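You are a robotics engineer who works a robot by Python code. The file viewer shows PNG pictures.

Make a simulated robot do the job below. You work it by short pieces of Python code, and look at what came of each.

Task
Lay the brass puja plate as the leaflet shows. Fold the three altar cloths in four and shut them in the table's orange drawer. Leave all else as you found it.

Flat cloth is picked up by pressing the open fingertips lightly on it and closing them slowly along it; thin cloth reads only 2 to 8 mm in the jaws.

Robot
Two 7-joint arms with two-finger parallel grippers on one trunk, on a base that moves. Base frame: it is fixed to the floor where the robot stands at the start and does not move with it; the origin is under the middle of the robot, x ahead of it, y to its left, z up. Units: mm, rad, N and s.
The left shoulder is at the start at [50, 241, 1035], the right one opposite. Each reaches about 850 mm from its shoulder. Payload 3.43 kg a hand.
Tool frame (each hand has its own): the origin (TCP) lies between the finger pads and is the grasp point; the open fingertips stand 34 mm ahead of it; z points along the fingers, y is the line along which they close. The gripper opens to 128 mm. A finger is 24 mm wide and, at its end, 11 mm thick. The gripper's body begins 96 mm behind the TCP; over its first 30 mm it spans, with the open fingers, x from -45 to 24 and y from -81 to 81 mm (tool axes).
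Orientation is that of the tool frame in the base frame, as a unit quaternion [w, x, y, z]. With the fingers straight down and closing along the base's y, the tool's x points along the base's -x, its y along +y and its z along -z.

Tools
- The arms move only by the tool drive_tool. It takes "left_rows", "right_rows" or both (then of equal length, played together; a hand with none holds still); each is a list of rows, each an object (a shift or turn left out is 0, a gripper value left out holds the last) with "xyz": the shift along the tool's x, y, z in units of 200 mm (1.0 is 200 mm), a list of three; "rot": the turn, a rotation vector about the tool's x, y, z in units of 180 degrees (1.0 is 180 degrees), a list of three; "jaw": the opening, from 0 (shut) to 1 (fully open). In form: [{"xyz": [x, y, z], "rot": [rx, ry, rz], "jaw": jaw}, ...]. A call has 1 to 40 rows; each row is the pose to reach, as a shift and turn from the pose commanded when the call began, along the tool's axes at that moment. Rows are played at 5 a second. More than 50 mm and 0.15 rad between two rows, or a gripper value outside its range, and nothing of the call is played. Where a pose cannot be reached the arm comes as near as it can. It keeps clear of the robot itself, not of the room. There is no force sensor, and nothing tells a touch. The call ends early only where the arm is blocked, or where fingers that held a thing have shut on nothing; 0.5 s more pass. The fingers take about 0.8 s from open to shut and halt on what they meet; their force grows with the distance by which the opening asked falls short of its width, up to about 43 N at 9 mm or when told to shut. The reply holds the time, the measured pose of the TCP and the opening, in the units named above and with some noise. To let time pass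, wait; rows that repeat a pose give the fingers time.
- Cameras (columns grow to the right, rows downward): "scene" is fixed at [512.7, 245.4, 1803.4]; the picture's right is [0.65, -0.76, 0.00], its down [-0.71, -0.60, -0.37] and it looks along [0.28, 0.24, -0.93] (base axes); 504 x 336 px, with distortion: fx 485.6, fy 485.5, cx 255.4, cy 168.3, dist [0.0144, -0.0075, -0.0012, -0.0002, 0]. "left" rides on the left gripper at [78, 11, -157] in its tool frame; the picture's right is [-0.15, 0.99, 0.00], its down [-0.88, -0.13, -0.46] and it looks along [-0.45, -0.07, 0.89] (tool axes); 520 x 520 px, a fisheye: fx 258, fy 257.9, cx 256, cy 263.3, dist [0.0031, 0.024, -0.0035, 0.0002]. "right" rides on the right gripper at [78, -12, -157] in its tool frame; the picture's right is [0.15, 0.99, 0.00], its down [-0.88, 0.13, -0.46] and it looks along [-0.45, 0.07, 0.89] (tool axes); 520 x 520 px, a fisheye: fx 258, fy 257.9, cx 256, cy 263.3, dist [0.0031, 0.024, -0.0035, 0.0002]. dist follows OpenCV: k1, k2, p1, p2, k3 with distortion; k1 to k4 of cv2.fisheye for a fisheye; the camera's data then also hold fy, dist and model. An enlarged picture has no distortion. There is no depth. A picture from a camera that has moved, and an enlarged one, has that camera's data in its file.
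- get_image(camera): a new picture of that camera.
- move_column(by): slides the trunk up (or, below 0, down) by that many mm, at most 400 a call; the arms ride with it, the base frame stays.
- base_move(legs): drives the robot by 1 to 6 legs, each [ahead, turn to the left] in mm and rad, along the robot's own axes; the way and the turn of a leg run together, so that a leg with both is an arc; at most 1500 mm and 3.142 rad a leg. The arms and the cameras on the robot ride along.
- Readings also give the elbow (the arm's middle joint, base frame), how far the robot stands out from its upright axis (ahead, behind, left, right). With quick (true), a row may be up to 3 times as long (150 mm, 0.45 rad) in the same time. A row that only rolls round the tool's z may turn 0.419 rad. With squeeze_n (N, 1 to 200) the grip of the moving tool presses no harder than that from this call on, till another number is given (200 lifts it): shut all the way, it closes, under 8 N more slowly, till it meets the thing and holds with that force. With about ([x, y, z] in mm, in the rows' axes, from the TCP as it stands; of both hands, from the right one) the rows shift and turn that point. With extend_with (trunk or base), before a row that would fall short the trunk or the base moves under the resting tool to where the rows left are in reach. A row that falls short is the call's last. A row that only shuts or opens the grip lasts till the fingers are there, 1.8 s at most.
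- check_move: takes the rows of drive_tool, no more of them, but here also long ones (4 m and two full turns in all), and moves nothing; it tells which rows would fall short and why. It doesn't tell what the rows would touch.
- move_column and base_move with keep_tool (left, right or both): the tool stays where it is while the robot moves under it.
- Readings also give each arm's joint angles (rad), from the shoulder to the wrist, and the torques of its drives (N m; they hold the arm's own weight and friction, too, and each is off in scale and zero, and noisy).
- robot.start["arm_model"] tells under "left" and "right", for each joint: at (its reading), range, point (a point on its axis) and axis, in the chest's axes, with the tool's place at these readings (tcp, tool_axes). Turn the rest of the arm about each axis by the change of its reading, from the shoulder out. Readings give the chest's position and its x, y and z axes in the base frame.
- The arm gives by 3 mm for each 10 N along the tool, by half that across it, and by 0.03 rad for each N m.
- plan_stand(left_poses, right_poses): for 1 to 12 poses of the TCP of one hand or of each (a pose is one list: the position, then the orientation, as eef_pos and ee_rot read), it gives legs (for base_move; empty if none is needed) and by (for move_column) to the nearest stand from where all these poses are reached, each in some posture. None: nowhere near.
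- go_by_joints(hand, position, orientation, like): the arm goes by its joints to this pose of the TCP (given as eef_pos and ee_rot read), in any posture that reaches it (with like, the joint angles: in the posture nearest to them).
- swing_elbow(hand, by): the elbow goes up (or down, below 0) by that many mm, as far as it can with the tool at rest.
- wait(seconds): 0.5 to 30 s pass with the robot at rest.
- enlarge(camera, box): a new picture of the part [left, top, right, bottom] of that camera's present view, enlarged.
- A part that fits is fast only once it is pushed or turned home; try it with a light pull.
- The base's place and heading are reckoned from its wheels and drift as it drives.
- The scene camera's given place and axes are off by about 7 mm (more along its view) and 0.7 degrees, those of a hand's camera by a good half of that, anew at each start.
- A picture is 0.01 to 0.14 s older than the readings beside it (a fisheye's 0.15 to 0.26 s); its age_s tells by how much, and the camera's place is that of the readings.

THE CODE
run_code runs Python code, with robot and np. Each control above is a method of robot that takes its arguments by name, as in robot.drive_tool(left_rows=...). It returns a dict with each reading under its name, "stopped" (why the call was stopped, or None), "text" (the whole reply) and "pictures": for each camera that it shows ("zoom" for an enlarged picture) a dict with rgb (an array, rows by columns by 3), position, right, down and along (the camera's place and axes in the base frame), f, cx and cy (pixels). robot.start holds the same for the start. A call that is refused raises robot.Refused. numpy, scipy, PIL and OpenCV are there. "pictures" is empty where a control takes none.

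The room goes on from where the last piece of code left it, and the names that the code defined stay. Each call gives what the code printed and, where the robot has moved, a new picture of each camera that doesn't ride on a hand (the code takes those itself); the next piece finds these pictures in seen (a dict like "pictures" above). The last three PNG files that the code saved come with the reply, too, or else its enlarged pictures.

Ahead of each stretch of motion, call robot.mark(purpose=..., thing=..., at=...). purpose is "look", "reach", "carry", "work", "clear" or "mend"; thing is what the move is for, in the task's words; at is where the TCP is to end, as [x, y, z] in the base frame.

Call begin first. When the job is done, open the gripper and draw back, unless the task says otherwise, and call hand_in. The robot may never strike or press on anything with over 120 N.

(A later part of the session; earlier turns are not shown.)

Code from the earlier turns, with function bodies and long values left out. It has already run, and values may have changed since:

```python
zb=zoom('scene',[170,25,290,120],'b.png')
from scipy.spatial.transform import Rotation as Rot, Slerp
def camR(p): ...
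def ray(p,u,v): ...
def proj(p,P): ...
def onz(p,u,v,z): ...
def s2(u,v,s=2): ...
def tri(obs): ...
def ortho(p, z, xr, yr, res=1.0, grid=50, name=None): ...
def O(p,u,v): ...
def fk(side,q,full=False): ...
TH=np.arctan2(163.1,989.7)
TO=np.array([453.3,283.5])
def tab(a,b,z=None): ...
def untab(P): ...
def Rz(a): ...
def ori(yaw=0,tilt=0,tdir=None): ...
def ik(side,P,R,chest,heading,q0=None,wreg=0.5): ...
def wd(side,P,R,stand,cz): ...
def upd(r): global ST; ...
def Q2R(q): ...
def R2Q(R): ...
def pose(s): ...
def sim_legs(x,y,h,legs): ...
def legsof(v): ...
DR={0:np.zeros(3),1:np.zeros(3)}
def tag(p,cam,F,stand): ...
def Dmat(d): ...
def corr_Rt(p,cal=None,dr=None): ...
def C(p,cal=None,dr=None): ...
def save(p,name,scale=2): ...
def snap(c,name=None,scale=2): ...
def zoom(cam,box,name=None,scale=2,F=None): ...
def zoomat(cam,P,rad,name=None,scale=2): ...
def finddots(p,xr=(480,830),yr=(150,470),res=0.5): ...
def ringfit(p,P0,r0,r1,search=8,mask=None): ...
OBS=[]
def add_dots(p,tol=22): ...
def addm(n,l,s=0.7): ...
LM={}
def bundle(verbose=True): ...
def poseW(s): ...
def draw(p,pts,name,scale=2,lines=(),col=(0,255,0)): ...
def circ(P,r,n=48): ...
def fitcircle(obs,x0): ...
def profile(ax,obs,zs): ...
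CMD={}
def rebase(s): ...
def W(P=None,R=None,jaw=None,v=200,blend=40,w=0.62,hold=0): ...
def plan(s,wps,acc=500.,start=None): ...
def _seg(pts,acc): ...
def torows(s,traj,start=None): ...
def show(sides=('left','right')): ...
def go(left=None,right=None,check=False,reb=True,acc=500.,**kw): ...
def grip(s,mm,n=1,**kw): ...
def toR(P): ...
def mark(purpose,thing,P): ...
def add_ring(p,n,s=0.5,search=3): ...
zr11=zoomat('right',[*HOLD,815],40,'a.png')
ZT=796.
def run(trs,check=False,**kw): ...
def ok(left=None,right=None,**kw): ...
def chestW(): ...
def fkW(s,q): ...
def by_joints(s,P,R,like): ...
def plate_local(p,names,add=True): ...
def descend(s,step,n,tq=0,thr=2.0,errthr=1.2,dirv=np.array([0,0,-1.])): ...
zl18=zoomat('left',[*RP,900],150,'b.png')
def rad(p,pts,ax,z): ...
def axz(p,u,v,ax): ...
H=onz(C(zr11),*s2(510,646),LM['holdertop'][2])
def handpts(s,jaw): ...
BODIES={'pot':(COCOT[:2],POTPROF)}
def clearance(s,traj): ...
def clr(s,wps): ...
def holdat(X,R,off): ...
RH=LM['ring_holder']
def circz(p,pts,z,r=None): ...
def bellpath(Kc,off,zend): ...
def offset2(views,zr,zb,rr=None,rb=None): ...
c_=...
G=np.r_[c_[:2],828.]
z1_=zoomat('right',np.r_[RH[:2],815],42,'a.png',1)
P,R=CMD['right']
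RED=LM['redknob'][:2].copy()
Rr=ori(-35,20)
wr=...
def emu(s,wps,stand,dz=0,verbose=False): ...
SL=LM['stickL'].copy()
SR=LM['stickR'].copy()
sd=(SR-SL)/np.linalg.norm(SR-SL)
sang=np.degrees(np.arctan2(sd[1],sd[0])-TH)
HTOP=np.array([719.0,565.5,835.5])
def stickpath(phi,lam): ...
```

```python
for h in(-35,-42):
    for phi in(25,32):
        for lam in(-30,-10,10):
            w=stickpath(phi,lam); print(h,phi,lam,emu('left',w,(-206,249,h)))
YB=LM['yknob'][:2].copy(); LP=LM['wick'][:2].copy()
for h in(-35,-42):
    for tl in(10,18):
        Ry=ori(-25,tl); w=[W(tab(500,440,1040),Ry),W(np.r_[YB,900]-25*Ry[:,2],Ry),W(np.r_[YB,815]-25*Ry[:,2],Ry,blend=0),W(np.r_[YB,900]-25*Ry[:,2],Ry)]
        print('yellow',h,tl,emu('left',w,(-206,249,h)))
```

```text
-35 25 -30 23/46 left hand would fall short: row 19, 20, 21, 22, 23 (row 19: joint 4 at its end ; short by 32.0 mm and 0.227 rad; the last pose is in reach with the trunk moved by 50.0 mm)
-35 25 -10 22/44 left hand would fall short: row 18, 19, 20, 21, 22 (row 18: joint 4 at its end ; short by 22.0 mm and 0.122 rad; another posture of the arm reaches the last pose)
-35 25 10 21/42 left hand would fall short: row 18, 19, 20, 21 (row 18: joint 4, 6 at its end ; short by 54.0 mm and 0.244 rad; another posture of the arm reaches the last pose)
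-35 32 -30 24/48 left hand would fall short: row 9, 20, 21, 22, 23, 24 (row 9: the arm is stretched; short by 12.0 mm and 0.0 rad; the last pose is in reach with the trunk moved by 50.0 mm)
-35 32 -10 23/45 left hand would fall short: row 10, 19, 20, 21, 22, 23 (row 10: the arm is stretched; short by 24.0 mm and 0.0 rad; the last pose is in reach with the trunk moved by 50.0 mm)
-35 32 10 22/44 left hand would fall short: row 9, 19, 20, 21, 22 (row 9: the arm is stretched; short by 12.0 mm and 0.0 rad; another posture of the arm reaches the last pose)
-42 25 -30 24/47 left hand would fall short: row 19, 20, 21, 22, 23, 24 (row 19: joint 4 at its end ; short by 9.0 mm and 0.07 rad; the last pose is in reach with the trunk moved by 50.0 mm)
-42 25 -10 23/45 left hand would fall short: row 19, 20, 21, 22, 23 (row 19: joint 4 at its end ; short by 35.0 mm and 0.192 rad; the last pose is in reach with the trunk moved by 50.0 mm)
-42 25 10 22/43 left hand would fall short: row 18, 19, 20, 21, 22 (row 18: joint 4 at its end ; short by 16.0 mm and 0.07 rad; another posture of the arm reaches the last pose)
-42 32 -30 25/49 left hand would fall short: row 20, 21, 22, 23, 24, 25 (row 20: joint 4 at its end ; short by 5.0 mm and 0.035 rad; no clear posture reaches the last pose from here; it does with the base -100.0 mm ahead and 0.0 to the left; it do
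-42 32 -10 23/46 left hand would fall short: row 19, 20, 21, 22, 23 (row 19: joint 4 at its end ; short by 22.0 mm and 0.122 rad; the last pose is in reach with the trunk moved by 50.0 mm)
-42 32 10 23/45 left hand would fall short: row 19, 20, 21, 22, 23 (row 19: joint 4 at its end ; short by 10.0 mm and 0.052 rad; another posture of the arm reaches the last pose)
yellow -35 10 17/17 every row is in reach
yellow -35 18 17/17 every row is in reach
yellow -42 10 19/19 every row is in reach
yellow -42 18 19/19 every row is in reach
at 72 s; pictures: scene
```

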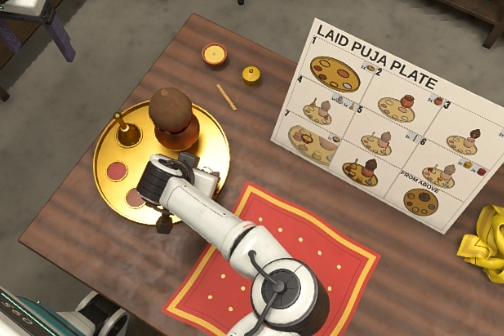

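```python
for h in(-40,-46):
    for phi in(20,28):
        w=stickpath(phi,-25); print('pick',h,phi,emu('left',w[:4],(-206,249,h),84))
for h in(-40,-46):
    for phi in(20,28,35):
        for lam in(-25,-10):
            w=stickpath(phi,lam); print('place',h,phi,lam,emu('left',w[5:],(-206,249,h),84))
for h in(-40,-46):
    for tl in(30,38):
        Ry=ori(-80,tl); Rq=ori(-55,tl); w=[W(tab(220,200,1000),ori(-50,tl)),W(np.r_[RED,900]-25*Ry[:,2],Ry),W(np.r_[RED,815]-25*Ry[:,2],Ry,blend=0),W(np.r_[RED,900]-25*Ry[:,2],Ry),W(tab(190,200,950),Ry),W(np.r_[LM['ring_red'][:2],900]-25*Rq[:,2],Rq),W(np.r_[LM['ring_red'][:2],815]-25*Rq[:,2],Rq)]
        print('red',h,tl,emu('left',w,(-206,249,h),84))
```

```text
pick -40 20 23/23 every row is in reach
pick -40 28 23/23 left hand would fall short: row 19 (row 19: joint 4 at its end ; short by 8.0 mm and 0.0 rad; another posture of the arm reaches the last pose)
pick -46 20 24/24 every row is in reach
pick -46 28 24/24 every row is in reach
place -40 20 -25 25/25 left hand would fall short: row 14, 15, 16, 17, 18, 19, 20, 21, 22, 23, 24, 25 (row 14: joint 4 at its end ; short by 19.0 mm and 0.122 rad; another posture of the arm reaches the last pose)
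place -40 20 -10 23/23 left hand would fall short: row 13, 14, 15, 16, 17, 18, 19, 20, 21, 22, 23 (row 13: joint 4 at its end ; short by 22.0 mm and 0.122 rad; another posture of the arm reaches the last pose)
place -40 28 -25 24/24 left hand would fall short: row 14, 15, 16, 17, 18, 19, 20, 21, 22, 23, 24 (row 14: joint 4 at its end ; short by 19.0 mm and 0.122 rad; another posture of the arm reaches the last pose)
place -40 28 -10 22/22 left hand would fall short: row 13, 14, 15, 16, 17, 18, 19, 20, 21, 22 (row 13: joint 4 at its end ; short by 21.0 mm and 0.122 rad; another posture of the arm reaches the last pose)
place -40 35 -25 23/23 left hand would fall short: row 13, 14, 15, 16, 17, 18, 19, 20, 21, 22, 23 (row 13: joint 4 at its end ; short by 9.0 mm and 0.052 rad; another posture of the arm reaches the last pose)
place -40 35 -10 22/22 left hand would fall short: row 13, 14, 15, 16, 17, 18, 19, 20, 21, 22 (row 13: joint 4 at its end ; short by 19.0 mm and 0.105 rad; another posture of the arm reaches the last pose)
place -46 20 -25 26/26 left hand would fall short: row 14, 15, 16, 17, 18, 19, 20, 21, 22, 23, 24, 25, 26 (row 14: joint 4 at its end ; short by 11.0 mm and 0.07 rad; another posture of the arm reaches the last pose)
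place -46 20 -10 24/24 left hand would fall short: row 13, 14, 15, 16, 17, 18, 19, 20, 21, 22, 23, 24 (row 13: joint 4 at its end ; short by 11.0 mm and 0.07 rad; another posture of the arm reaches the last pose)
place -46 28 -25 25/25 left hand would fall short: row 14, 15, 16, 17, 18, 19, 20, 21, 22, 23, 24, 25 (row 14: joint 4 at its end ; short by 10.0 mm and 0.07 rad; another posture of the arm reaches the last pose)
place -46 28 -10 23/23 left hand would fall short: row 13, 14, 15, 16, 17, 18, 19, 20, 21, 22, 23 (row 13: joint 4 at its end ; short by 10.0 mm and 0.052 rad; another posture of the arm reaches the last pose)
place -46 35 -25 24/24 left hand would fall short: row 14, 15, 16, 17, 18, 19, 20, 21, 22, 23, 24 (row 14: joint 4 at its end ; short by 18.0 mm and 0.122 rad; another posture of the arm reaches the last pose)
place -46 35 -10 23/23 left hand would fall short: row 13, 14, 15, 16, 17, 18, 19, 20, 21, 22, 23 (row 13: joint 4 at its end ; short by 7.0 mm and 0.035 rad; another posture of the arm reaches the last pose)
red -40 30 24/47 left hand would fall short: row 4, 5, 7, 8, 9, 10, 11, 12, 13, 14, 15, 16, 17, 20, 21, 22, 23, 24 (row 4: joint 4 at its end ; short by 23.0 mm and 0.07 rad; another posture of the arm reaches the last pose)
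red -40 38 24/48 left hand would fall short: row 4, 5, 7, 8, 9, 10, 11, 12, 13, 14, 15, 16, 17, 20, 21, 22, 23, 24 (row 4: joint 4 at its end ; short by 52.0 mm and 0.192 rad; another posture of the arm reaches the last pose)
red -46 30 23/46 left hand would fall short: row 3, 4, 5, 7, 8, 9, 10, 11, 12, 13, 14, 15, 18, 19, 20, 21, 22, 23 (row 3: joint 4 at its end ; short by 30.0 mm and 0.087 rad; another posture of the arm reaches the last pose)
red -46 38 24/47 left hand would fall short: row 4, 5, 6, 8, 9, 10, 11, 12, 13, 14, 15, 16, 19, 20, 21, 22, 23, 24 (row 4: joint 4 at its end ; short by 52.0 mm and 0.192 rad; another posture of the arm reaches the last pose)
at 72 s; pictures: scene
```

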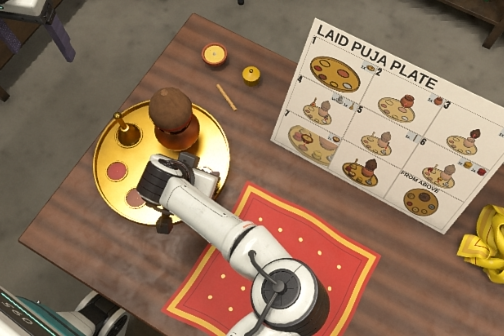

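```python
def yawseq(P0,P1,y0,y1,t0,t1,td0,td1,n=3,**kw):
    return [W(P0+(P1-P0)*k/n,ori(y0+(y1-y0)*k/n,t0+(t1-t0)*k/n,td0+(td1-td0)*k/n),**kw) for k in range(1,n+1)]
sa=sang+180
def stick2(phi,lam,h):
    Rk=ori(sa,phi); G=SR-15*sd; Pk=G-29*Rk[:,2]+[0,0,2]
    Rl=ori(lam+180,90-phi,lam); Pl=HTOP+[0,0,66]-29*Rl[:,2]
    pre=tab(400,150,1030)
    w=yawseq(tab(200,200,950),pre,8+h,sa-360,20,10,8+h,sa,4)
    w+=[W(Pk+[0,0,150],Rk,jaw=30),W(Pk,Rk,blend=0),W(Pk+[0,0,190],Rk)]
    w+=yawseq(tab(400,150,1020),Pl+[0,0,40],sa-360,lam-180,phi,90-phi,sa,lam,3)
    w+=[W(Pl-[0,0,25],Rl)]
    return w
for h in(22,28):
    for phi in(10,15,20):
        for lam in (30,50):
            w=stick2(phi,lam,h); print(h,phi,lam,emu('right',w,(-206,249,h)))
w=stick2(15,40,28); print(clearance('right',plan('right',w[4:],start=(w[3]['P'],w[3]['R']))))
print([np.linalg.norm(onz(C(zb),*s2(*a),799.5)-onz(C(zb),*s2(*b),799.5)).round(1) for a,b in [((408,425),(427,412)),((533,600),(551,588))]])
```

```text
22 10 30 30/88 right hand would fall short: row 10, 11, 12, 13, 14, 15, 16, 17, 18, 19, 20, 21, 22, 23, 24, 25, 26, 27, 28, 29, 30 (row 10: joint 7 at its end ; short by 7.0 mm and 2.321 rad; another posture of the arm reaches the last pose)
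22 10 50 30/89 right hand would fall short: row 10, 11, 12, 13, 14, 15, 16, 17, 18, 19, 20, 21, 22, 23, 24, 25, 26, 27, 28, 29 (row 10: joint 7 at its end ; short by 7.0 mm and 2.234 rad; another posture of the arm reaches the last pose)
22 15 30 29/87 right hand would fall short: row 9, 10, 11, 12, 13, 14, 15, 16, 17, 18, 19, 20, 21, 22, 23, 24, 25, 26, 27, 28, 29 (row 9: joint 7 at its end ; short by 7.0 mm and 2.443 rad; another posture of the arm reaches the last pose)
22 15 50 30/89 right hand would fall short: row 10, 11, 12, 13, 14, 15, 16, 17, 18, 19, 20, 21, 22, 23, 24, 25, 26, 27, 28, 29, 30 (row 10: joint 7 at its end ; short by 7.0 mm and 2.234 rad; another posture of the arm reaches the last pose)
22 20 30 29/87 right hand would fall short: row 9, 10, 11, 12, 13, 14, 15, 16, 17, 18, 19, 20, 21, 22, 23, 24, 25, 26, 27, 28, 29 (row 9: joint 7 at its end ; short by 7.0 mm and 2.443 rad; another posture of the arm reaches the last pose)
22 20 50 30/88 right hand would fall short: row 10, 11, 12, 13, 14, 15, 16, 17, 18, 19, 20, 21, 22, 23, 24, 25, 26, 27, 28, 29 (row 10: joint 7 at its end ; short by 7.0 mm and 2.339 rad; another posture of the arm reaches the last pose)
28 10 30 30/88 right hand would fall short: row 10, 11, 12, 13, 14, 15, 16, 17, 18, 19, 20, 21, 22, 23, 24, 25, 26, 27, 28, 29, 30 (row 10: joint 7 at its end ; short by 7.0 mm and 2.409 rad; another posture of the arm reaches the last pose)
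28 10 50 30/89 right hand would fall short: row 10, 11, 12, 13, 14, 15, 16, 17, 18, 19, 20, 21, 22, 23, 24, 25, 26, 27, 28, 29 (row 10: joint 7 at its end ; short by 6.0 mm and 2.304 rad; another posture of the arm reaches the last pose)
28 15 30 29/87 right hand would fall short: row 9, 10, 11, 12, 13, 14, 15, 16, 17, 18, 19, 20, 21, 22, 23, 24, 25, 26, 27, 28, 29 (row 9: joint 7 at its end ; short by 7.0 mm and 2.531 rad; another posture of the arm reaches the last pose)
28 15 50 30/89 right hand would fall short: row 10, 11, 12, 13, 14, 15, 16, 17, 18, 19, 20, 21, 22, 23, 24, 25, 26, 27, 28, 29, 30 (row 10: joint 7 at its end ; short by 6.0 mm and 2.304 rad; another posture of the arm reaches the last pose)
28 20 30 29/87 right hand would fall short: row 9, 10, 11, 12, 13, 14, 15, 16, 17, 18, 19, 20, 21, 22, 23, 24, 25, 26, 27, 28, 29 (row 9: joint 7 at its end ; short by 8.0 mm and 2.513 rad; another posture of the arm reaches the last pose)
28 20 50 30/88 right hand would fall short: row 10, 11, 12, 13, 14, 15, 16, 17, 18, 19, 20, 21, 22, 23, 24, 25, 26, 27, 28, 29, 30 (row 10: joint 7 at its end ; short by 7.0 mm and 2.409 rad; another posture of the arm reaches the last pose)
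{'pot': (17, 8), 'bell': (160, 8), 'leaflet': (28, 8), 'table': (-2.4, 8)}
[np.float64(8.1), np.float64(7.4)]
at 72 s; pictures: scene
```

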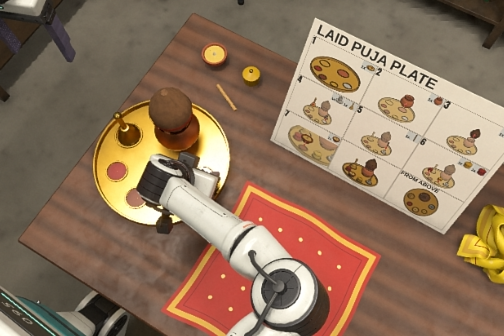

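```python
print([(z,rad(zr11,[(515,620)],H[:2],z)) for z in range(806,822,2)])
def stickgrasp(phi,SR_,sd_,zt=796.3,back=8):
    sa_=np.degrees(np.arctan2(-sd_[1],-sd_[0])-TH)
    Rk=ori(sa_-180,phi,sa_); cor_=np.r_[(SR_-back*sd_)[:2],zt]
    return cor_-Rk@[-11.5,0,34],Rk
def stick3(phi,lam,h):
    Pk,Rk=stickgrasp(phi,SR,sd); tipT=Rk.T@(SL-Pk)
    Rl=ori(lam,90-phi); Pl=HTOP-Rl@tipT
    w=yawseq(tab(200,200,950),Pk+[-70,-60,200],8+h,sa-180,20,phi,8+h,sa,2)
    w+=[W(Pk+[0,0,120],Rk,jaw=30),W(Pk,Rk,blend=0),W(Pk+[0,0,150],Rk)]
    w+=yawseq(Pk+[0,-40,170],Pl+[-20,-60,60],sa-180,lam,phi,90-phi,sa,lam,3)
    w+=[W(Pl+[0,0,10],Rl),W(Pl-[0,0,20],Rl)]
    return w
for h in(20,28):
    for phi in(20,):
        for lam in (15,30,45):
            w=stick3(phi,lam,h); print(h,phi,lam,emu('right',w,(-206,249,h)))
w=stick3(20,30,28); print(clearance('right',plan('right',w[2:],start=(w[1]['P'],w[1]['R']))))
Rl=w[-1]['R']; print(untab(w[-1]['P']),untab(w[-1]['P']+Rl@[78,0,-157]))
def cam_top(lean,tl): return ori(lean-180,tl,lean)
for h in(20,28):
    for nm,XY,ring,tl,l0,l1 in [('yellow',YB,'yellow',22,25,30),('lamp',LP,'lamp',30,45,50),('red',RED,'red',10,-30,50)]:
        Ra,Rb_=cam_top(l0,tl),cam_top(l1,tl); D=LM['ring_'+ring][:2]
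        w=[W(tab(330,60,1000),cam_top(l0+20,tl)),W(np.r_[XY,960]-25*Ra[:,2],Ra),W(np.r_[XY,812]-25*Ra[:,2],Ra,blend=0),W(np.r_[XY,940]-25*Ra[:,2],Ra)]
        if nm!='red': w+=[W(tab(440,200,970),Ra),W(tab(280,150,970),Rb_)]
        else: w+=[W(tab(220,50,930),cam_top(10,tl))]
        w+=[W(np.r_[D,930]-25*Rb_[:,2],Rb_),W(np.r_[D,816]-25*Rb_[:,2],Rb_)]
        print(h,nm,emu('right',w,(-206,249,h)),clearance('right',plan('right',w[1:],start=(w[0]['P'],w[0]['R']))))
```

```text
[(806, [9.0]), (808, [8.1]), (810, [7.2]), (812, [6.3]), (814, [5.4]), (816, [4.5]), (818, [3.7]), (820, [2.8])]
20 20 15 29/58 right hand would fall short: row 25, 26, 27, 28, 29 (row 25: joint 4 at its end ; short by 18.0 mm and 0.192 rad; another posture of the arm reaches the last pose)
20 20 30 30/60 right hand would fall short: row 26, 27, 28, 29, 30 (row 26: joint 4 at its end ; short by 12.0 mm and 0.122 rad; another posture of the arm reaches the last pose)
20 20 45 31/61 right hand would fall short: row 28, 29, 30, 31 (row 28: joint 4 at its end ; short by 9.0 mm and 0.105 rad; another posture of the arm reaches the last pose)
28 20 15 30/59 right hand would fall short: row 25, 26, 27, 28, 29, 30 (row 25: joint 4 at its end ; short by 18.0 mm and 0.192 rad; another posture of the arm reaches the last pose)
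28 20 30 31/61 right hand would fall short: row 26, 27, 28, 29, 30, 31 (row 26: joint 4 at its end ; short by 12.0 mm and 0.122 rad; another posture of the arm reaches the last pose)
28 20 45 31/62 right hand would fall short: row 27, 28, 29, 30, 31 (row 27: joint 4 at its end ; short by 11.0 mm and 0.122 rad; another posture of the arm reaches the last pose)
{'pot': (19, 7), 'bell': (168, 38), 'leaflet': (7, 7), 'table': (0.1, 7)}
[279.71416189 218.70164612 888.16581128] [128.84447157 131.5969898  868.56694936]
20 yellow 27/54 right hand would fall short: row 15, 16, 17, 18, 19, 20, 21, 22, 23, 24, 25, 26, 27 (row 15: joint 7 at its end ; short by 37.0 mm and 2.845 rad; another posture of the arm reaches the last pose) {'pot': (47, 12), 'bell': (137, 30), 'leaflet': (4, 12), 'table': (3.2, 12)}
20 lamp 29/57 right hand would fall short: row 17, 18, 19, 20 (row 17: the arm is stretched; short by 7.0 mm and 0.0 rad; another posture of the arm reaches the last pose) {'pot': (25, 14), 'bell': (109, 35), 'leaflet': (70, 22), 'table': (2.2, 14)}
20 red 31/62 right hand would fall short: row 5, 6, 7, 8, 9, 10, 11, 12, 13, 14, 15, 16, 17, 18, 19, 20, 21, 22, 23, 24, 25, 26, 27, 28 (row 5: joint 7 at its end ; short by 30.0 mm and 0.175 rad; another posture of the arm reaches the last po {'pot': (39, 42), 'bell': (39, 42), 'leaflet': (190, 0), 'table': (5.1, 16)}
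28 yellow 28/55 right hand would fall short: row 14, 15, 16, 17, 18, 19, 20, 21, 22, 23, 24, 25, 26, 27, 28 (row 14: joint 7 at its end ; short by 35.0 mm and 2.95 rad; another posture of the arm reaches the last pose) {'pot': (47, 12), 'bell': (137, 30), 'leaflet': (4, 12), 'table': (3.2, 12)}
28 lamp 29/58 right hand would fall short: row 27 (row 27: joint 4 at its end ; short by 80.0 mm and 0.0 rad; another posture of the arm reaches the last pose) {'pot': (25, 14), 'bell': (109, 35), 'leaflet': (70, 22), 'table': (2.2, 14)}
28 red 31/61 right hand would fall short: row 5, 6, 7, 8, 9, 10, 11, 12, 13, 14, 15, 16, 17, 18, 19, 20, 21, 22, 23, 24, 25, 26, 27, 28, 29 (row 5: joint 7 at its end ; short by 13.0 mm and 0.07 rad; another posture of the arm reaches the last {'pot': (39, 42), 'bell': (39, 42), 'leaflet': (190, 0), 'table': (5.1, 16)}
at 72 s; pictures: scene
```

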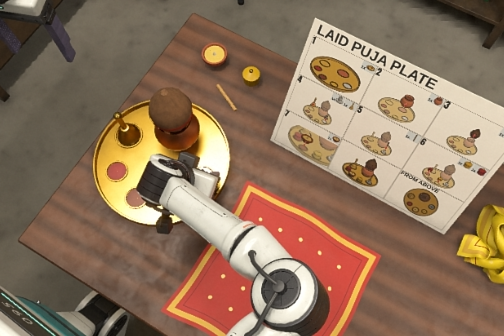

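```python
zl19=zoom('left',[0,230,190,420],'a.png'); zs1=zoom('scene',[200,0,380,160],'b.png')
```

```text
at 72 s; pictures: a.png, b.png
```

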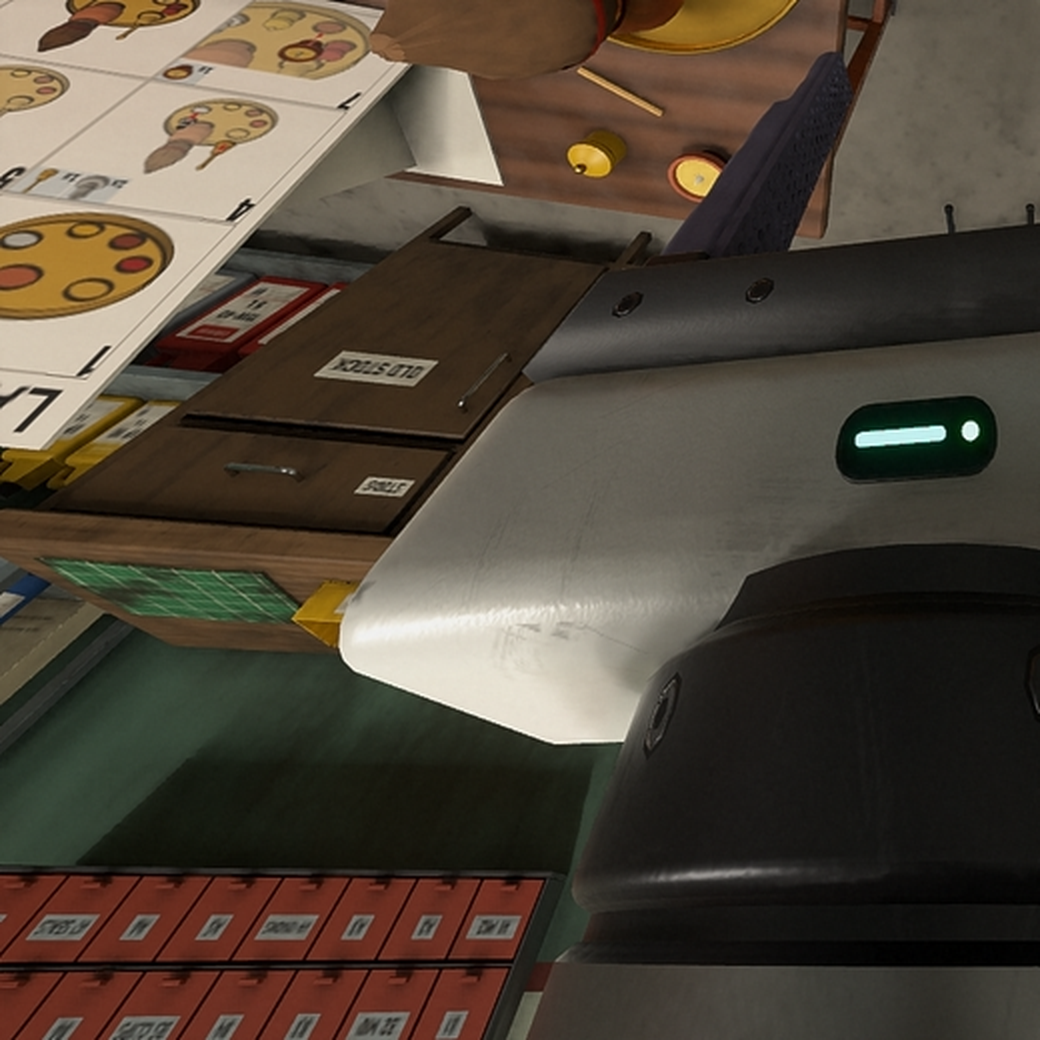

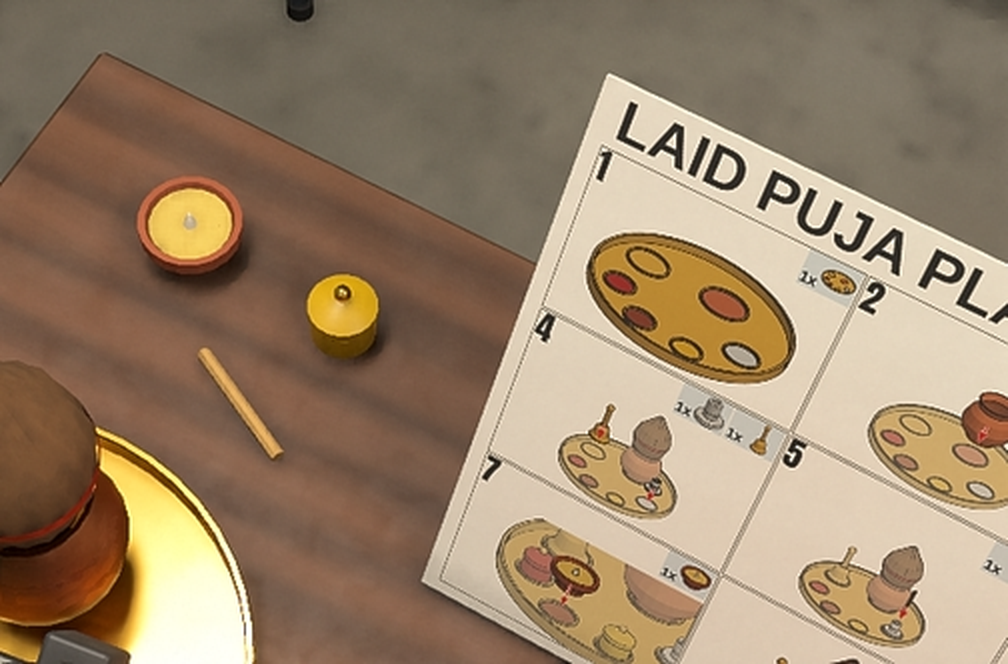

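```python
for n,a,b in [('topleft',(40,449),(609,74)),('1',(88,377),(603,147)),('4',(233,222),(542,309)),('7',(342,107),(489,453))]:
    X,e=tri([O(C(zl19),*a),O(C(zs1),*b)]); print(n,untab(X).round(1),e)
print(untab(onz(C(zs1),*s2(422,581),799)),untab(onz(C(zs1),*s2(104,53),796)))
def clearance(s,traj):
    res={}
    for k,(P,R,j) in enumerate(traj):
        X=P+handpts(s,j)@R.T
        for n,(ax,prof) in BODIES.items():
            zz=np.arange(prof[0,0],prof[-1,0]+.1,3); rr=np.interp(zz,prof[:,0],prof[:,1]); r=np.hypot(*(X[:,:2]-ax).T)
            d=np.sqrt(np.clip(r[:,None]-rr,0,None)**2+(X[:,2:3]-zz)**2).min()
            if d<res.get(n,(1e9,))[0]: res[n]=(round(float(d)),k)
        a=(X[:,:2]-TO)@[np.cos(TH),np.sin(TH)]; b=(X[:,:2]-TO)@[-np.sin(TH),np.cos(TH)]
        u=(a-460)*0.5+(X[:,2]-796)*0.866; nrm=-(a-460)*0.866+(X[:,2]-796)*0.5
        d=np.sqrt(np.clip(np.maximum(-u,u-310),0,None)**2+np.clip(np.maximum(b-156,-272-b),0,None)**2+np.clip(nrm,0,None)**2).min()
        if d<res.get('leaflet',(1e9,))[0]: res['leaflet']=(round(float(d)),k)
        m=(a>-5)&(abs(b)<502)
        if m.any():
            d=X[m,2].min()-ZT
            if d<res.get('table',(1e9,))[0]: res['table']=(round(float(d),1),k)
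    return res
for phi in(15,20):
    for back in(8,16,22):
        for mis in(0,-6,6):
            Pk,Rk=stickgrasp(phi,SR,sd,back=back); G=SR-(back+5)*sd; Rm=Rz(np.radians(mis)); 
            print(phi,back,mis,clearance('right',[(G+Rm@(Pk-G),Rm@Rk,0.2)]))
```

```text
topleft [ 610.8  152.  1062. ] [0.4, 0.4]
1 [ 594.6  143.  1034.7] [0.1, 0.1]
4 [548.8 142.7 960.4] [0.5, 0.5]
7 [503.9 142.2 884.7] [1.5, 1.5]
[460.67327593 153.67291998 799.        ] [669.46721375 496.78566039 796.        ]
15 8 0 {'pot': (17, 0), 'bell': (165, 0), 'leaflet': (15, 0), 'table': (0.2, 0)}
15 8 -6 {'pot': (16, 0), 'bell': (162, 0), 'leaflet': (15, 0), 'table': (0.2, 0)}
15 8 6 {'pot': (19, 0), 'bell': (169, 0), 'leaflet': (16, 0), 'table': (0.2, 0)}
15 16 0 {'pot': (17, 0), 'bell': (162, 0), 'leaflet': (20, 0), 'table': (0.2, 0)}
15 16 -6 {'pot': (15, 0), 'bell': (159, 0), 'leaflet': (21, 0), 'table': (0.2, 0)}
15 16 6 {'pot': (18, 0), 'bell': (166, 0), 'leaflet': (20, 0), 'table': (0.2, 0)}
15 22 0 {'pot': (17, 0), 'bell': (160, 0), 'leaflet': (24, 0), 'table': (0.2, 0)}
15 22 -6 {'pot': (14, 0), 'bell': (158, 0), 'leaflet': (25, 0), 'table': (0.2, 0)}
15 22 6 {'pot': (18, 0), 'bell': (164, 0), 'leaflet': (23, 0), 'table': (0.2, 0)}
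20 8 0 {'pot': (19, 0), 'bell': (170, 0), 'leaflet': (7, 0), 'table': (0.1, 0)}
20 8 -6 {'pot': (16, 0), 'bell': (165, 0), 'leaflet': (8, 0), 'table': (0.1, 0)}
20 8 6 {'pot': (24, 0), 'bell': (175, 0), 'leaflet': (5, 0), 'table': (0.1, 0)}
20 16 0 {'pot': (18, 0), 'bell': (166, 0), 'leaflet': (12, 0), 'table': (0.1, 0)}
20 16 -6 {'pot': (15, 0), 'bell': (162, 0), 'leaflet': (13, 0), 'table': (0.1, 0)}
20 16 6 {'pot': (21, 0), 'bell': (172, 0), 'leaflet': (11, 0), 'table': (0.1, 0)}
20 22 0 {'pot': (17, 0), 'bell': (164, 0), 'leaflet': (15, 0), 'table': (0.1, 0)}
20 22 -6 {'pot': (14, 0), 'bell': (160, 0), 'leaflet': (17, 0), 'table': (0.1, 0)}
20 22 6 {'pot': (20, 0), 'bell': (169, 0), 'leaflet': (14, 0), 'table': (0.1, 0)}
at 72 s; pictures: none, as the robot has not moved
```

```python
PHI=18; LAM=35
def stick4():
    Pk,Rk=stickgrasp(PHI,SR,sd,back=18); tipT=Rk.T@(SL-Pk)
    Rl=ori(LAM,90-PHI); Pl=HTOP-Rl@tipT
    w1=[W(Pk+[0,0,170],Rk,jaw=26,blend=30),W(Pk,Rk,blend=0)]
    w2=[W(Pk+[0,0,150],Rk,blend=40),W(tab(450,170,1010),ori(-70,25,55),blend=50),W(tab(410,130,1000),ori(-15,50,42),blend=50),W(tab(350,160,960),Rl,blend=50),W(Pl+[0,0,35],Rl,blend=15),W(Pl+[0,0,8],Rl)]
    return w1,w2,Pl,Rl
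w1,w2,Pl,Rl=stick4()
pre=[W(tab(250,200,950),ori(0,20)),W(tab(330,120,1000),ori(-60,18,40)),W(tab(400,170,1040),ori(sa-180,PHI,sa))]
for h in(16,20,25): print(h,emu('right',pre+w1+w2+[W(Pl-[0,0,20],Rl)],(-206,249,h)))
print(clearance('right',plan('right',w1+w2+[W(Pl-[0,0,20],Rl)],start=(pre[-1]['P'],pre[-1]['R']))))
print(clearance('right',plan('right',w2[1:],start=(w2[0]['P'],w2[0]['R']))))
```

```text
16 32/64 right hand would fall short: row 31, 32 (row 31: joint 5, 7 at its end ; short by 12.0 mm and 0.017 rad; another posture of the arm reaches the last pose)
20 33/65 right hand would fall short: row 32, 33 (row 32: joint 4, 5, 7 at its end ; short by 12.0 mm and 0.017 rad; another posture of the arm reaches the last pose)
25 33/66 right hand would fall short: row 31, 32, 33 (row 31: joint 3, 5 at its end ; short by 38.0 mm and 0.244 rad; another posture of the arm reaches the last pose)
{'pot': (17, 9), 'bell': (164, 9), 'leaflet': (16, 9), 'table': (0.1, 9)}
{'pot': (59, 26), 'bell': (164, 27), 'leaflet': (69, 5), 'table': (52.3, 27)}
at 72 s; pictures: scene
```

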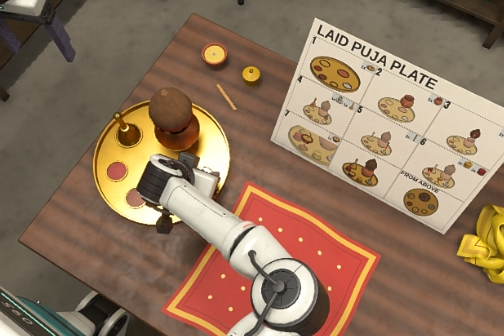

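```python
for LAM in (0,15,50,65,80):
    w1,w2,Pl,Rl=stick4()
    print(LAM,clearance('right',[(Pl-[0,0,18],Rl,0.06)]))
    for h in(16,22):
        for dz in(0,84): print('  ',h,dz,emu('right',pre+w1+w2+[W(Pl-[0,0,20],Rl)],(-206,249,h),dz))
```

```text
0 {'pot': (60, 0), 'bell': (161, 0), 'leaflet': (179, 0), 'table': (26.3, 0)}
   16 0 32/64 every row is in reach
   16 84 32/63 right hand would fall short: row 28, 29, 30, 31, 32 (row 28: joint 5 at its end ; short by 8.0 mm and 0.087 rad; another posture of the arm reaches the last pose)
   22 0 33/65 every row is in reach
   22 84 33/65 right hand would fall short: row 29, 30, 31, 32, 33 (row 29: joint 5 at its end ; short by 9.0 mm and 0.105 rad; another posture of the arm reaches the last pose)
15 {'pot': (63, 0), 'bell': (171, 0), 'leaflet': (176, 0), 'table': (26.3, 0)}
   16 0 32/63 right hand would fall short: row 29, 30, 31, 32 (row 29: joint 5 at its end ; short by 5.0 mm and 0.07 rad; another posture of the arm reaches the last pose)
   16 84 31/62 right hand would fall short: row 28, 29, 30, 31 (row 28: joint 5 at its end ; short by 15.0 mm and 0.175 rad; another posture of the arm reaches the last pose)
   22 0 32/64 right hand would fall short: row 29, 30, 31, 32 (row 29: joint 5 at its end ; short by 8.0 mm and 0.087 rad; another posture of the arm reaches the last pose)
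   22 84 32/64 right hand would fall short: row 29, 30, 31, 32 (row 29: joint 5 at its end ; short by 14.0 mm and 0.175 rad; another posture of the arm reaches the last pose)
50 {'pot': (71, 0), 'bell': (178, 0), 'leaflet': (169, 0), 'table': (26.3, 0)}
   16 0 33/65 every row is in reach
   16 84 32/64 every row is in reach
   22 0 33/66 every row is in reach
   22 84 33/66 every row is in reach
65 {'pot': (72, 0), 'bell': (181, 0), 'leaflet': (161, 0), 'table': (26.3, 0)}
   16 0 33/66 right hand would fall short: row 30, 31, 32 (row 30: joint 7 at its end ; short by 9.0 mm and 0.14 rad; another posture of the arm reaches the last pose)
   16 84 33/65 every row is in reach
   22 0 34/67 every row is in reach
   22 84 34/67 every row is in reach
80 {'pot': (69, 0), 'bell': (184, 0), 'leaflet': (127, 0), 'table': (26.3, 0)}
   16 0 34/67 right hand would fall short: row 30, 31, 32, 33, 34 (row 30: joint 7 at its end ; short by 13.0 mm and 0.244 rad; another posture of the arm reaches the last pose)
   16 84 33/66 every row is in reach
   22 0 34/68 right hand would fall short: row 30, 31, 32, 33, 34 (row 30: joint 3, 7 at its end ; short by 12.0 mm and 0.244 rad; another posture of the arm reaches the last pose)
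   22 84 34/68 right hand would fall short: row 30, 31, 32, 33, 34 (row 30: joint 7 at its end ; short by 13.0 mm and 0.279 rad; another posture of the arm reaches the last pose)
at 72 s; pictures: scene
```

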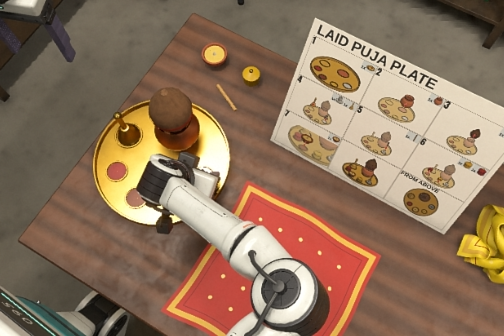

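```python
LAM=52
def prerot(P,R,ang):
    c,h=chestW(); Q=Rz(-ang); c=np.r_[c[:2],0]; return Q@(np.array(P)-c)+c,Q@R
ang=np.radians(24)
Pp,Rp_=prerot(tab(400,170,1045),ori(sa-180,PHI,sa),ang)
P,R=CMD['right']
wr=[W(P-55*R[:,2],R,v=130,blend=25),W(tab(265,110,960),ori(-45,18,20),v=200,w=0.72,blend=60),W(Pp,Rp_,jaw=26,v=200,w=0.72)]
clr('right',wr)
if ok(right=wr):
    mark('reach','incense stick',stickgrasp(PHI,SR,sd,back=18)[0]); go(right=wr)
    zs2=zoomat('scene',np.r_[RH[:2],815],40,'b.png',1); zl20=zoomat('left',np.r_[RH[:2],815],40,'c.png',1)
    p1,uv1=ringfit(zs2,np.r_[RH[:2],836],4,12,search=5); p2,uv2=ringfit(zl20,np.r_[RH[:2],836],4,12,search=6); print(tri([(C(zs2),*uv1),(C(zl20),*uv2)]))
    OBS+= [('htop2',zs2,uv1,0.4),('htop2',zl20,uv2,0.4)]
    r=upd(robot.base_move(legs=[[0.0,float(ang)]])); print(r['text'])
    STAND=2; DR[2]=DR[1].copy()
    R3=snap('right','a.png')
```

```text
right {'pot': (36, 0), 'bell': (136, 0), 'leaflet': (151, 0), 'table': (31.2, 0)}
22 rows; every row is in reach
t 76.6 22 rows
right tab [ 314.   -69.8 1045.8] err [ 1.4  0.4 -0.8] rot err 0.0043 open 26.2 q [1.96, 0.95, -1.73, 1.55, -1.3, 1.43, -0.15] elb [ 1.000e+00 -2.540e+02  1.216e+03]
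(array([719.84543208, 565.50982146, 835.85656165]), [0.2, 0.2])
t: 78.5
left_eef_pos: [472.5, 1064.5, 1030.5]
left_ee_rot: [0.0, -0.449, 0.893, 0.001]
left_opening: 99.8
left_joint angles: [1.812, 0.983, -1.538, 1.436, 1.674, -1.822, 0.887]
left_joint torques: [13.38, -2.86, 6.73, -0.01, 0.14, -0.07, 0.15]
left_elbow: [184.0, 1031.0, 1191.0]
right_eef_pos: [829.6, 511.1, 1045.5]
right_ee_rot: [-0.091, 0.797, 0.584, 0.126]
right_opening: 26.2
right_joint angles: [1.958, 0.951, -1.726, 1.552, -1.306, 1.428, -0.15]
right_joint torques: [12.24, -1.86, 6.58, -0.91, 0.1, -0.41, 0.05]
right_elbow: [659.0, 186.0, 1216.0]
trunk travel left (down, up): [-316.0, 85.0]
robot x, y, heading: [220.7, 493.9, 0.514]
stands out: [580.0, 280.0, 550.0, 550.0]
chest position: [220.1, 492.0, 1145.0]
chest axes: [[0.8714, 0.4906, 0.0], [-0.4906, 0.8714, -0.0003], [-0.0001, 0.0002, 1.0]]
at 78 s; pictures: scene, b.png, c.png, a.png
```

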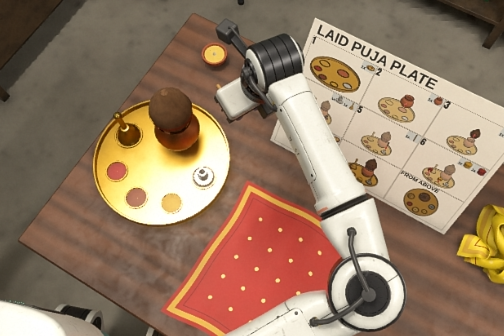

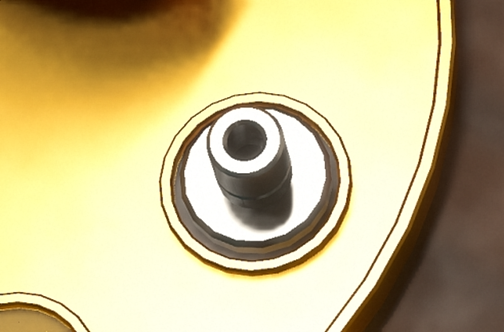

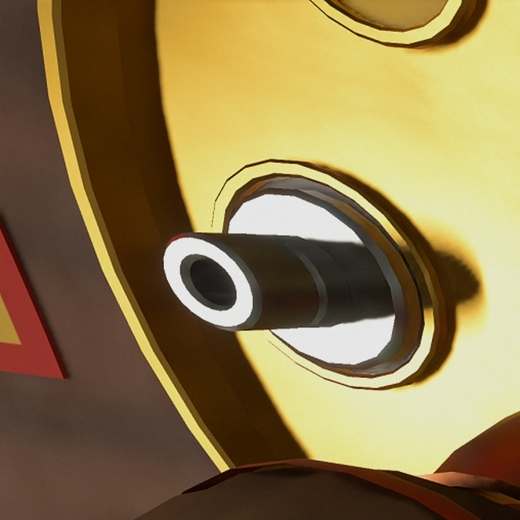

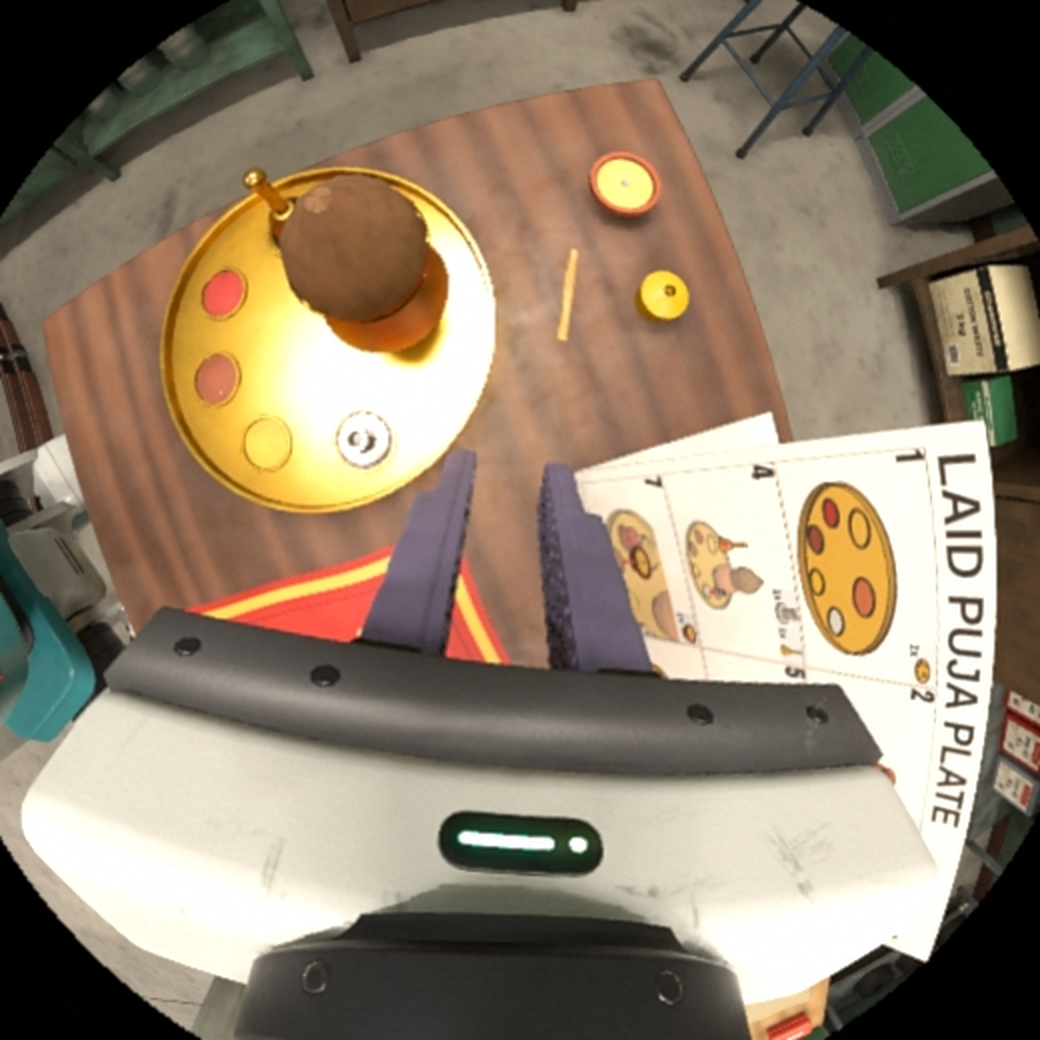

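```python
zr15=zoom('right',[255,65,365,175],'a.png'); zr16=zoom('right',[75,85,245,255],'b.png'); zl21=zoomat('left',tab(300,330,830),200,'c.png')
for n in['red','lamp','yellow']: add_ring(zr16,n,search=8)
```

```text
red right [ 0.5 -1.2  0. ]
lamp right [ 0.1 -1.1  0. ]
yellow right [-0.4 -1.5  0. ]
at 78 s; pictures: a.png, b.png, c.png
```

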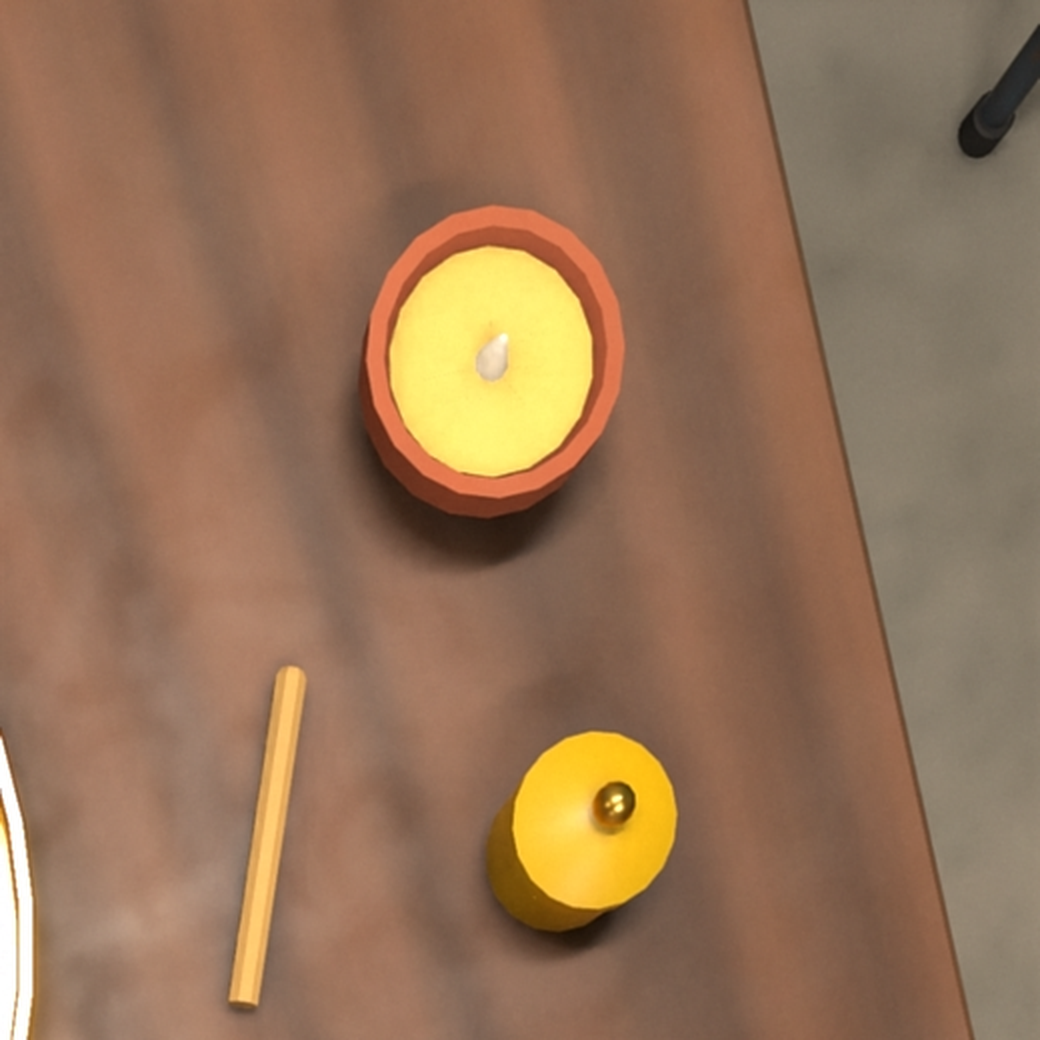

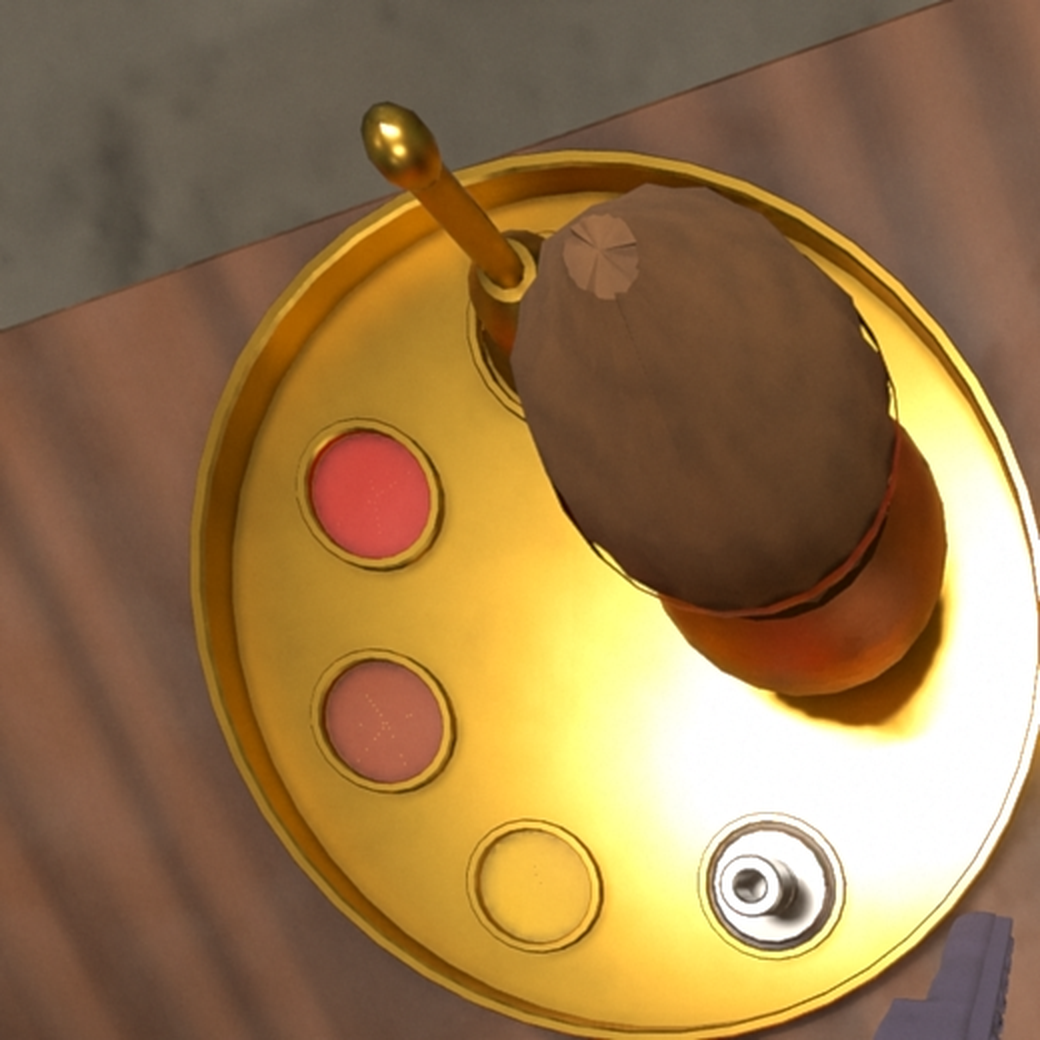

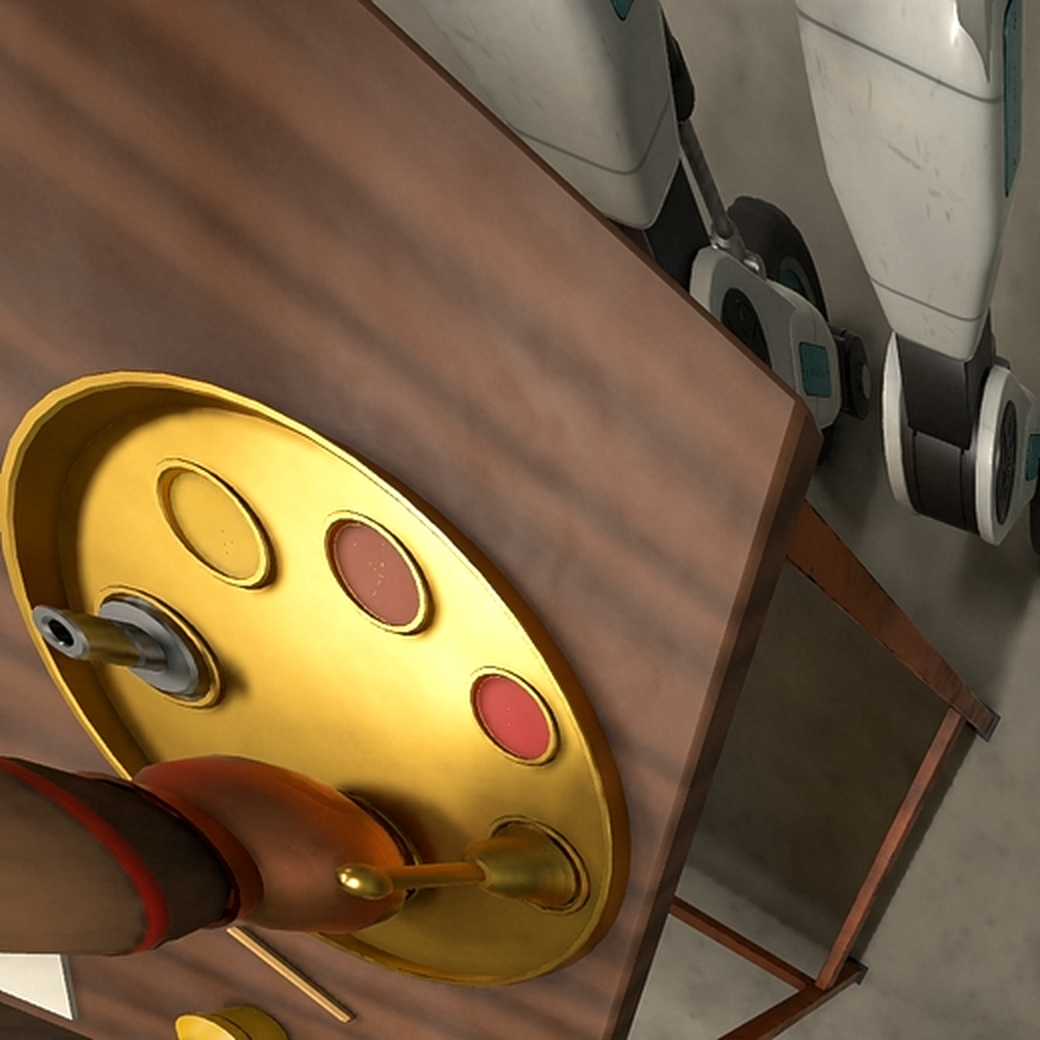

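```python
addm('stickL',[(zr15,291,672)],0.5); addm('stickR',[(zr15,243,1004)],0.5); addm('yknob',[(zr15,614,804)],0.4); addm('htop2',[(zr16,748,885),(zl21,60,632)],0.5)
addm('stickL',[(zl21,349,1017)],0.8); addm('bknob',[(zr16,399,147),(zl21,365,881)],0.5); addm('ctip',[(zr16,602,256),(zl18,347,706)],0.6)
for n in['red','lamp','yellow']: add_ring(zl21,n,s=0.8,search=5)
bundle()
for n in ['stickR','stickL','yknob','wick','htop2','bknob','ctip']: print(n,LM[n].round(1),untab(LM[n]).round(1))
SL=onz(C(zr15),*s2(291,672),800); SR=onz(C(zr15),*s2(243,1004),800); print(SL,SR,np.linalg.norm(SL-SR))
print('lamp',fitcircle([(zr15,[(497,206),(624,345),(497,497),(367,358),(590,245),(590,450),(405,455),(400,258)]),(zb,[(395,123),(483,200),(395,273),(306,200)]),(zl18,[(831,920),(872,891),(880,970)])],[965,750,820,28]))
print('ybox',fitcircle([(zr15,[(597,731),(677,815),(592,909),(512,825),(655,755),(655,880),(535,885),(535,760)]),(zb,[(652,288),(713,340),(652,392),(591,340)]),(zl18,[(657,888),(692,871),(732,910),(700,930)])],[977,645,825,19]))
sd=(SR-SL)/np.linalg.norm(SR-SL); sa=np.degrees(np.arctan2(-sd[1],-sd[0])-TH); HTOP=LM['htop2'].copy()
w1,w2,Pl,Rl=stick4(); Pk,Rk=w1[-1]['P'],w1[-1]['R']
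wr=[W(Pk+[0,0,185],Rk,jaw=26,blend=50),W(Pk+[0,0,45],Rk,v=140)]
wl=[W(tab(165,505,985),ori(-25),jaw=70)]
clr('right',wr+[W(Pk,Rk)]); clr('left',wl); ok(wl,w1+w2+[W(Pl-[0,0,20],Rl)])
```

```text
red left [ 2.3 -3.2  0. ]
lamp left [ 1.3 -2.1  0. ]
yellow left [ 1.1 -3.2  0. ]
scene [ 0.2  0.3 -0.1 -9.7  2.5  6. ] +- [2.9 2.5 1.1 2.2 2.8 2.2]
left [ 0.9 -5.1 -0.9 -3.6 -1.   1.8] +- [0.5 0.5 0.9 1.3 1.3 1.1]
right [ 1.9 -0.5  0.1 -0.9 -1.2 -2.6] +- [0.5 0.5 0.9 1.4 1.2 1.3]
drift {0: [0.0, 0.0, 0.0], 1: [-10.2, 3.9, 1.9], 2: [-8.5, 4.2, 10.0]} zdot 797.5+-1.0 zring 801.8 rms 0.44
big [('tc_r', 'right', 2.7), ('tc_r', 'left', 2.7), ('stickL', 'left', 2.2)]
stickR [890.6 620.4 800.7] [486.2 261.3 800.7]
stickL [913.6 696.5 799.3] [521.4 332.6 799.3]
yknob [976.6 645.  837.4] [575.1 271.6 837.4]
wick [964.6 749.  821.3] [580.2 376.2 821.3]
htop2 [719.6 565.7 836.1] [308.7 235.1 836.1]
bknob [685.8 763.3 898.1] [307.4 435.6 898.1]
ctip [758.4 675.  996.3] [364.7 336.6 996.3]
[913.41360828 697.53013113 800.        ] [890.43504502 620.63251961 800.        ] 80.25744218982179
lamp (array([965.1, 750.1, 821.7,  30.3]), np.float64(1.0))
ybox (array([977.3, 645.7, 823.7,  20.5]), np.float64(1.9))
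right {'pot': (17, 10), 'bell': (164, 10), 'leaflet': (16, 10), 'table': (0.1, 10)}
left {'pot': (199, 11), 'bell': (151, 11), 'leaflet': (456, 11), 'table': (155.0, 11)}
43 rows; every row is in reach
at 78 s; pictures: scene
```

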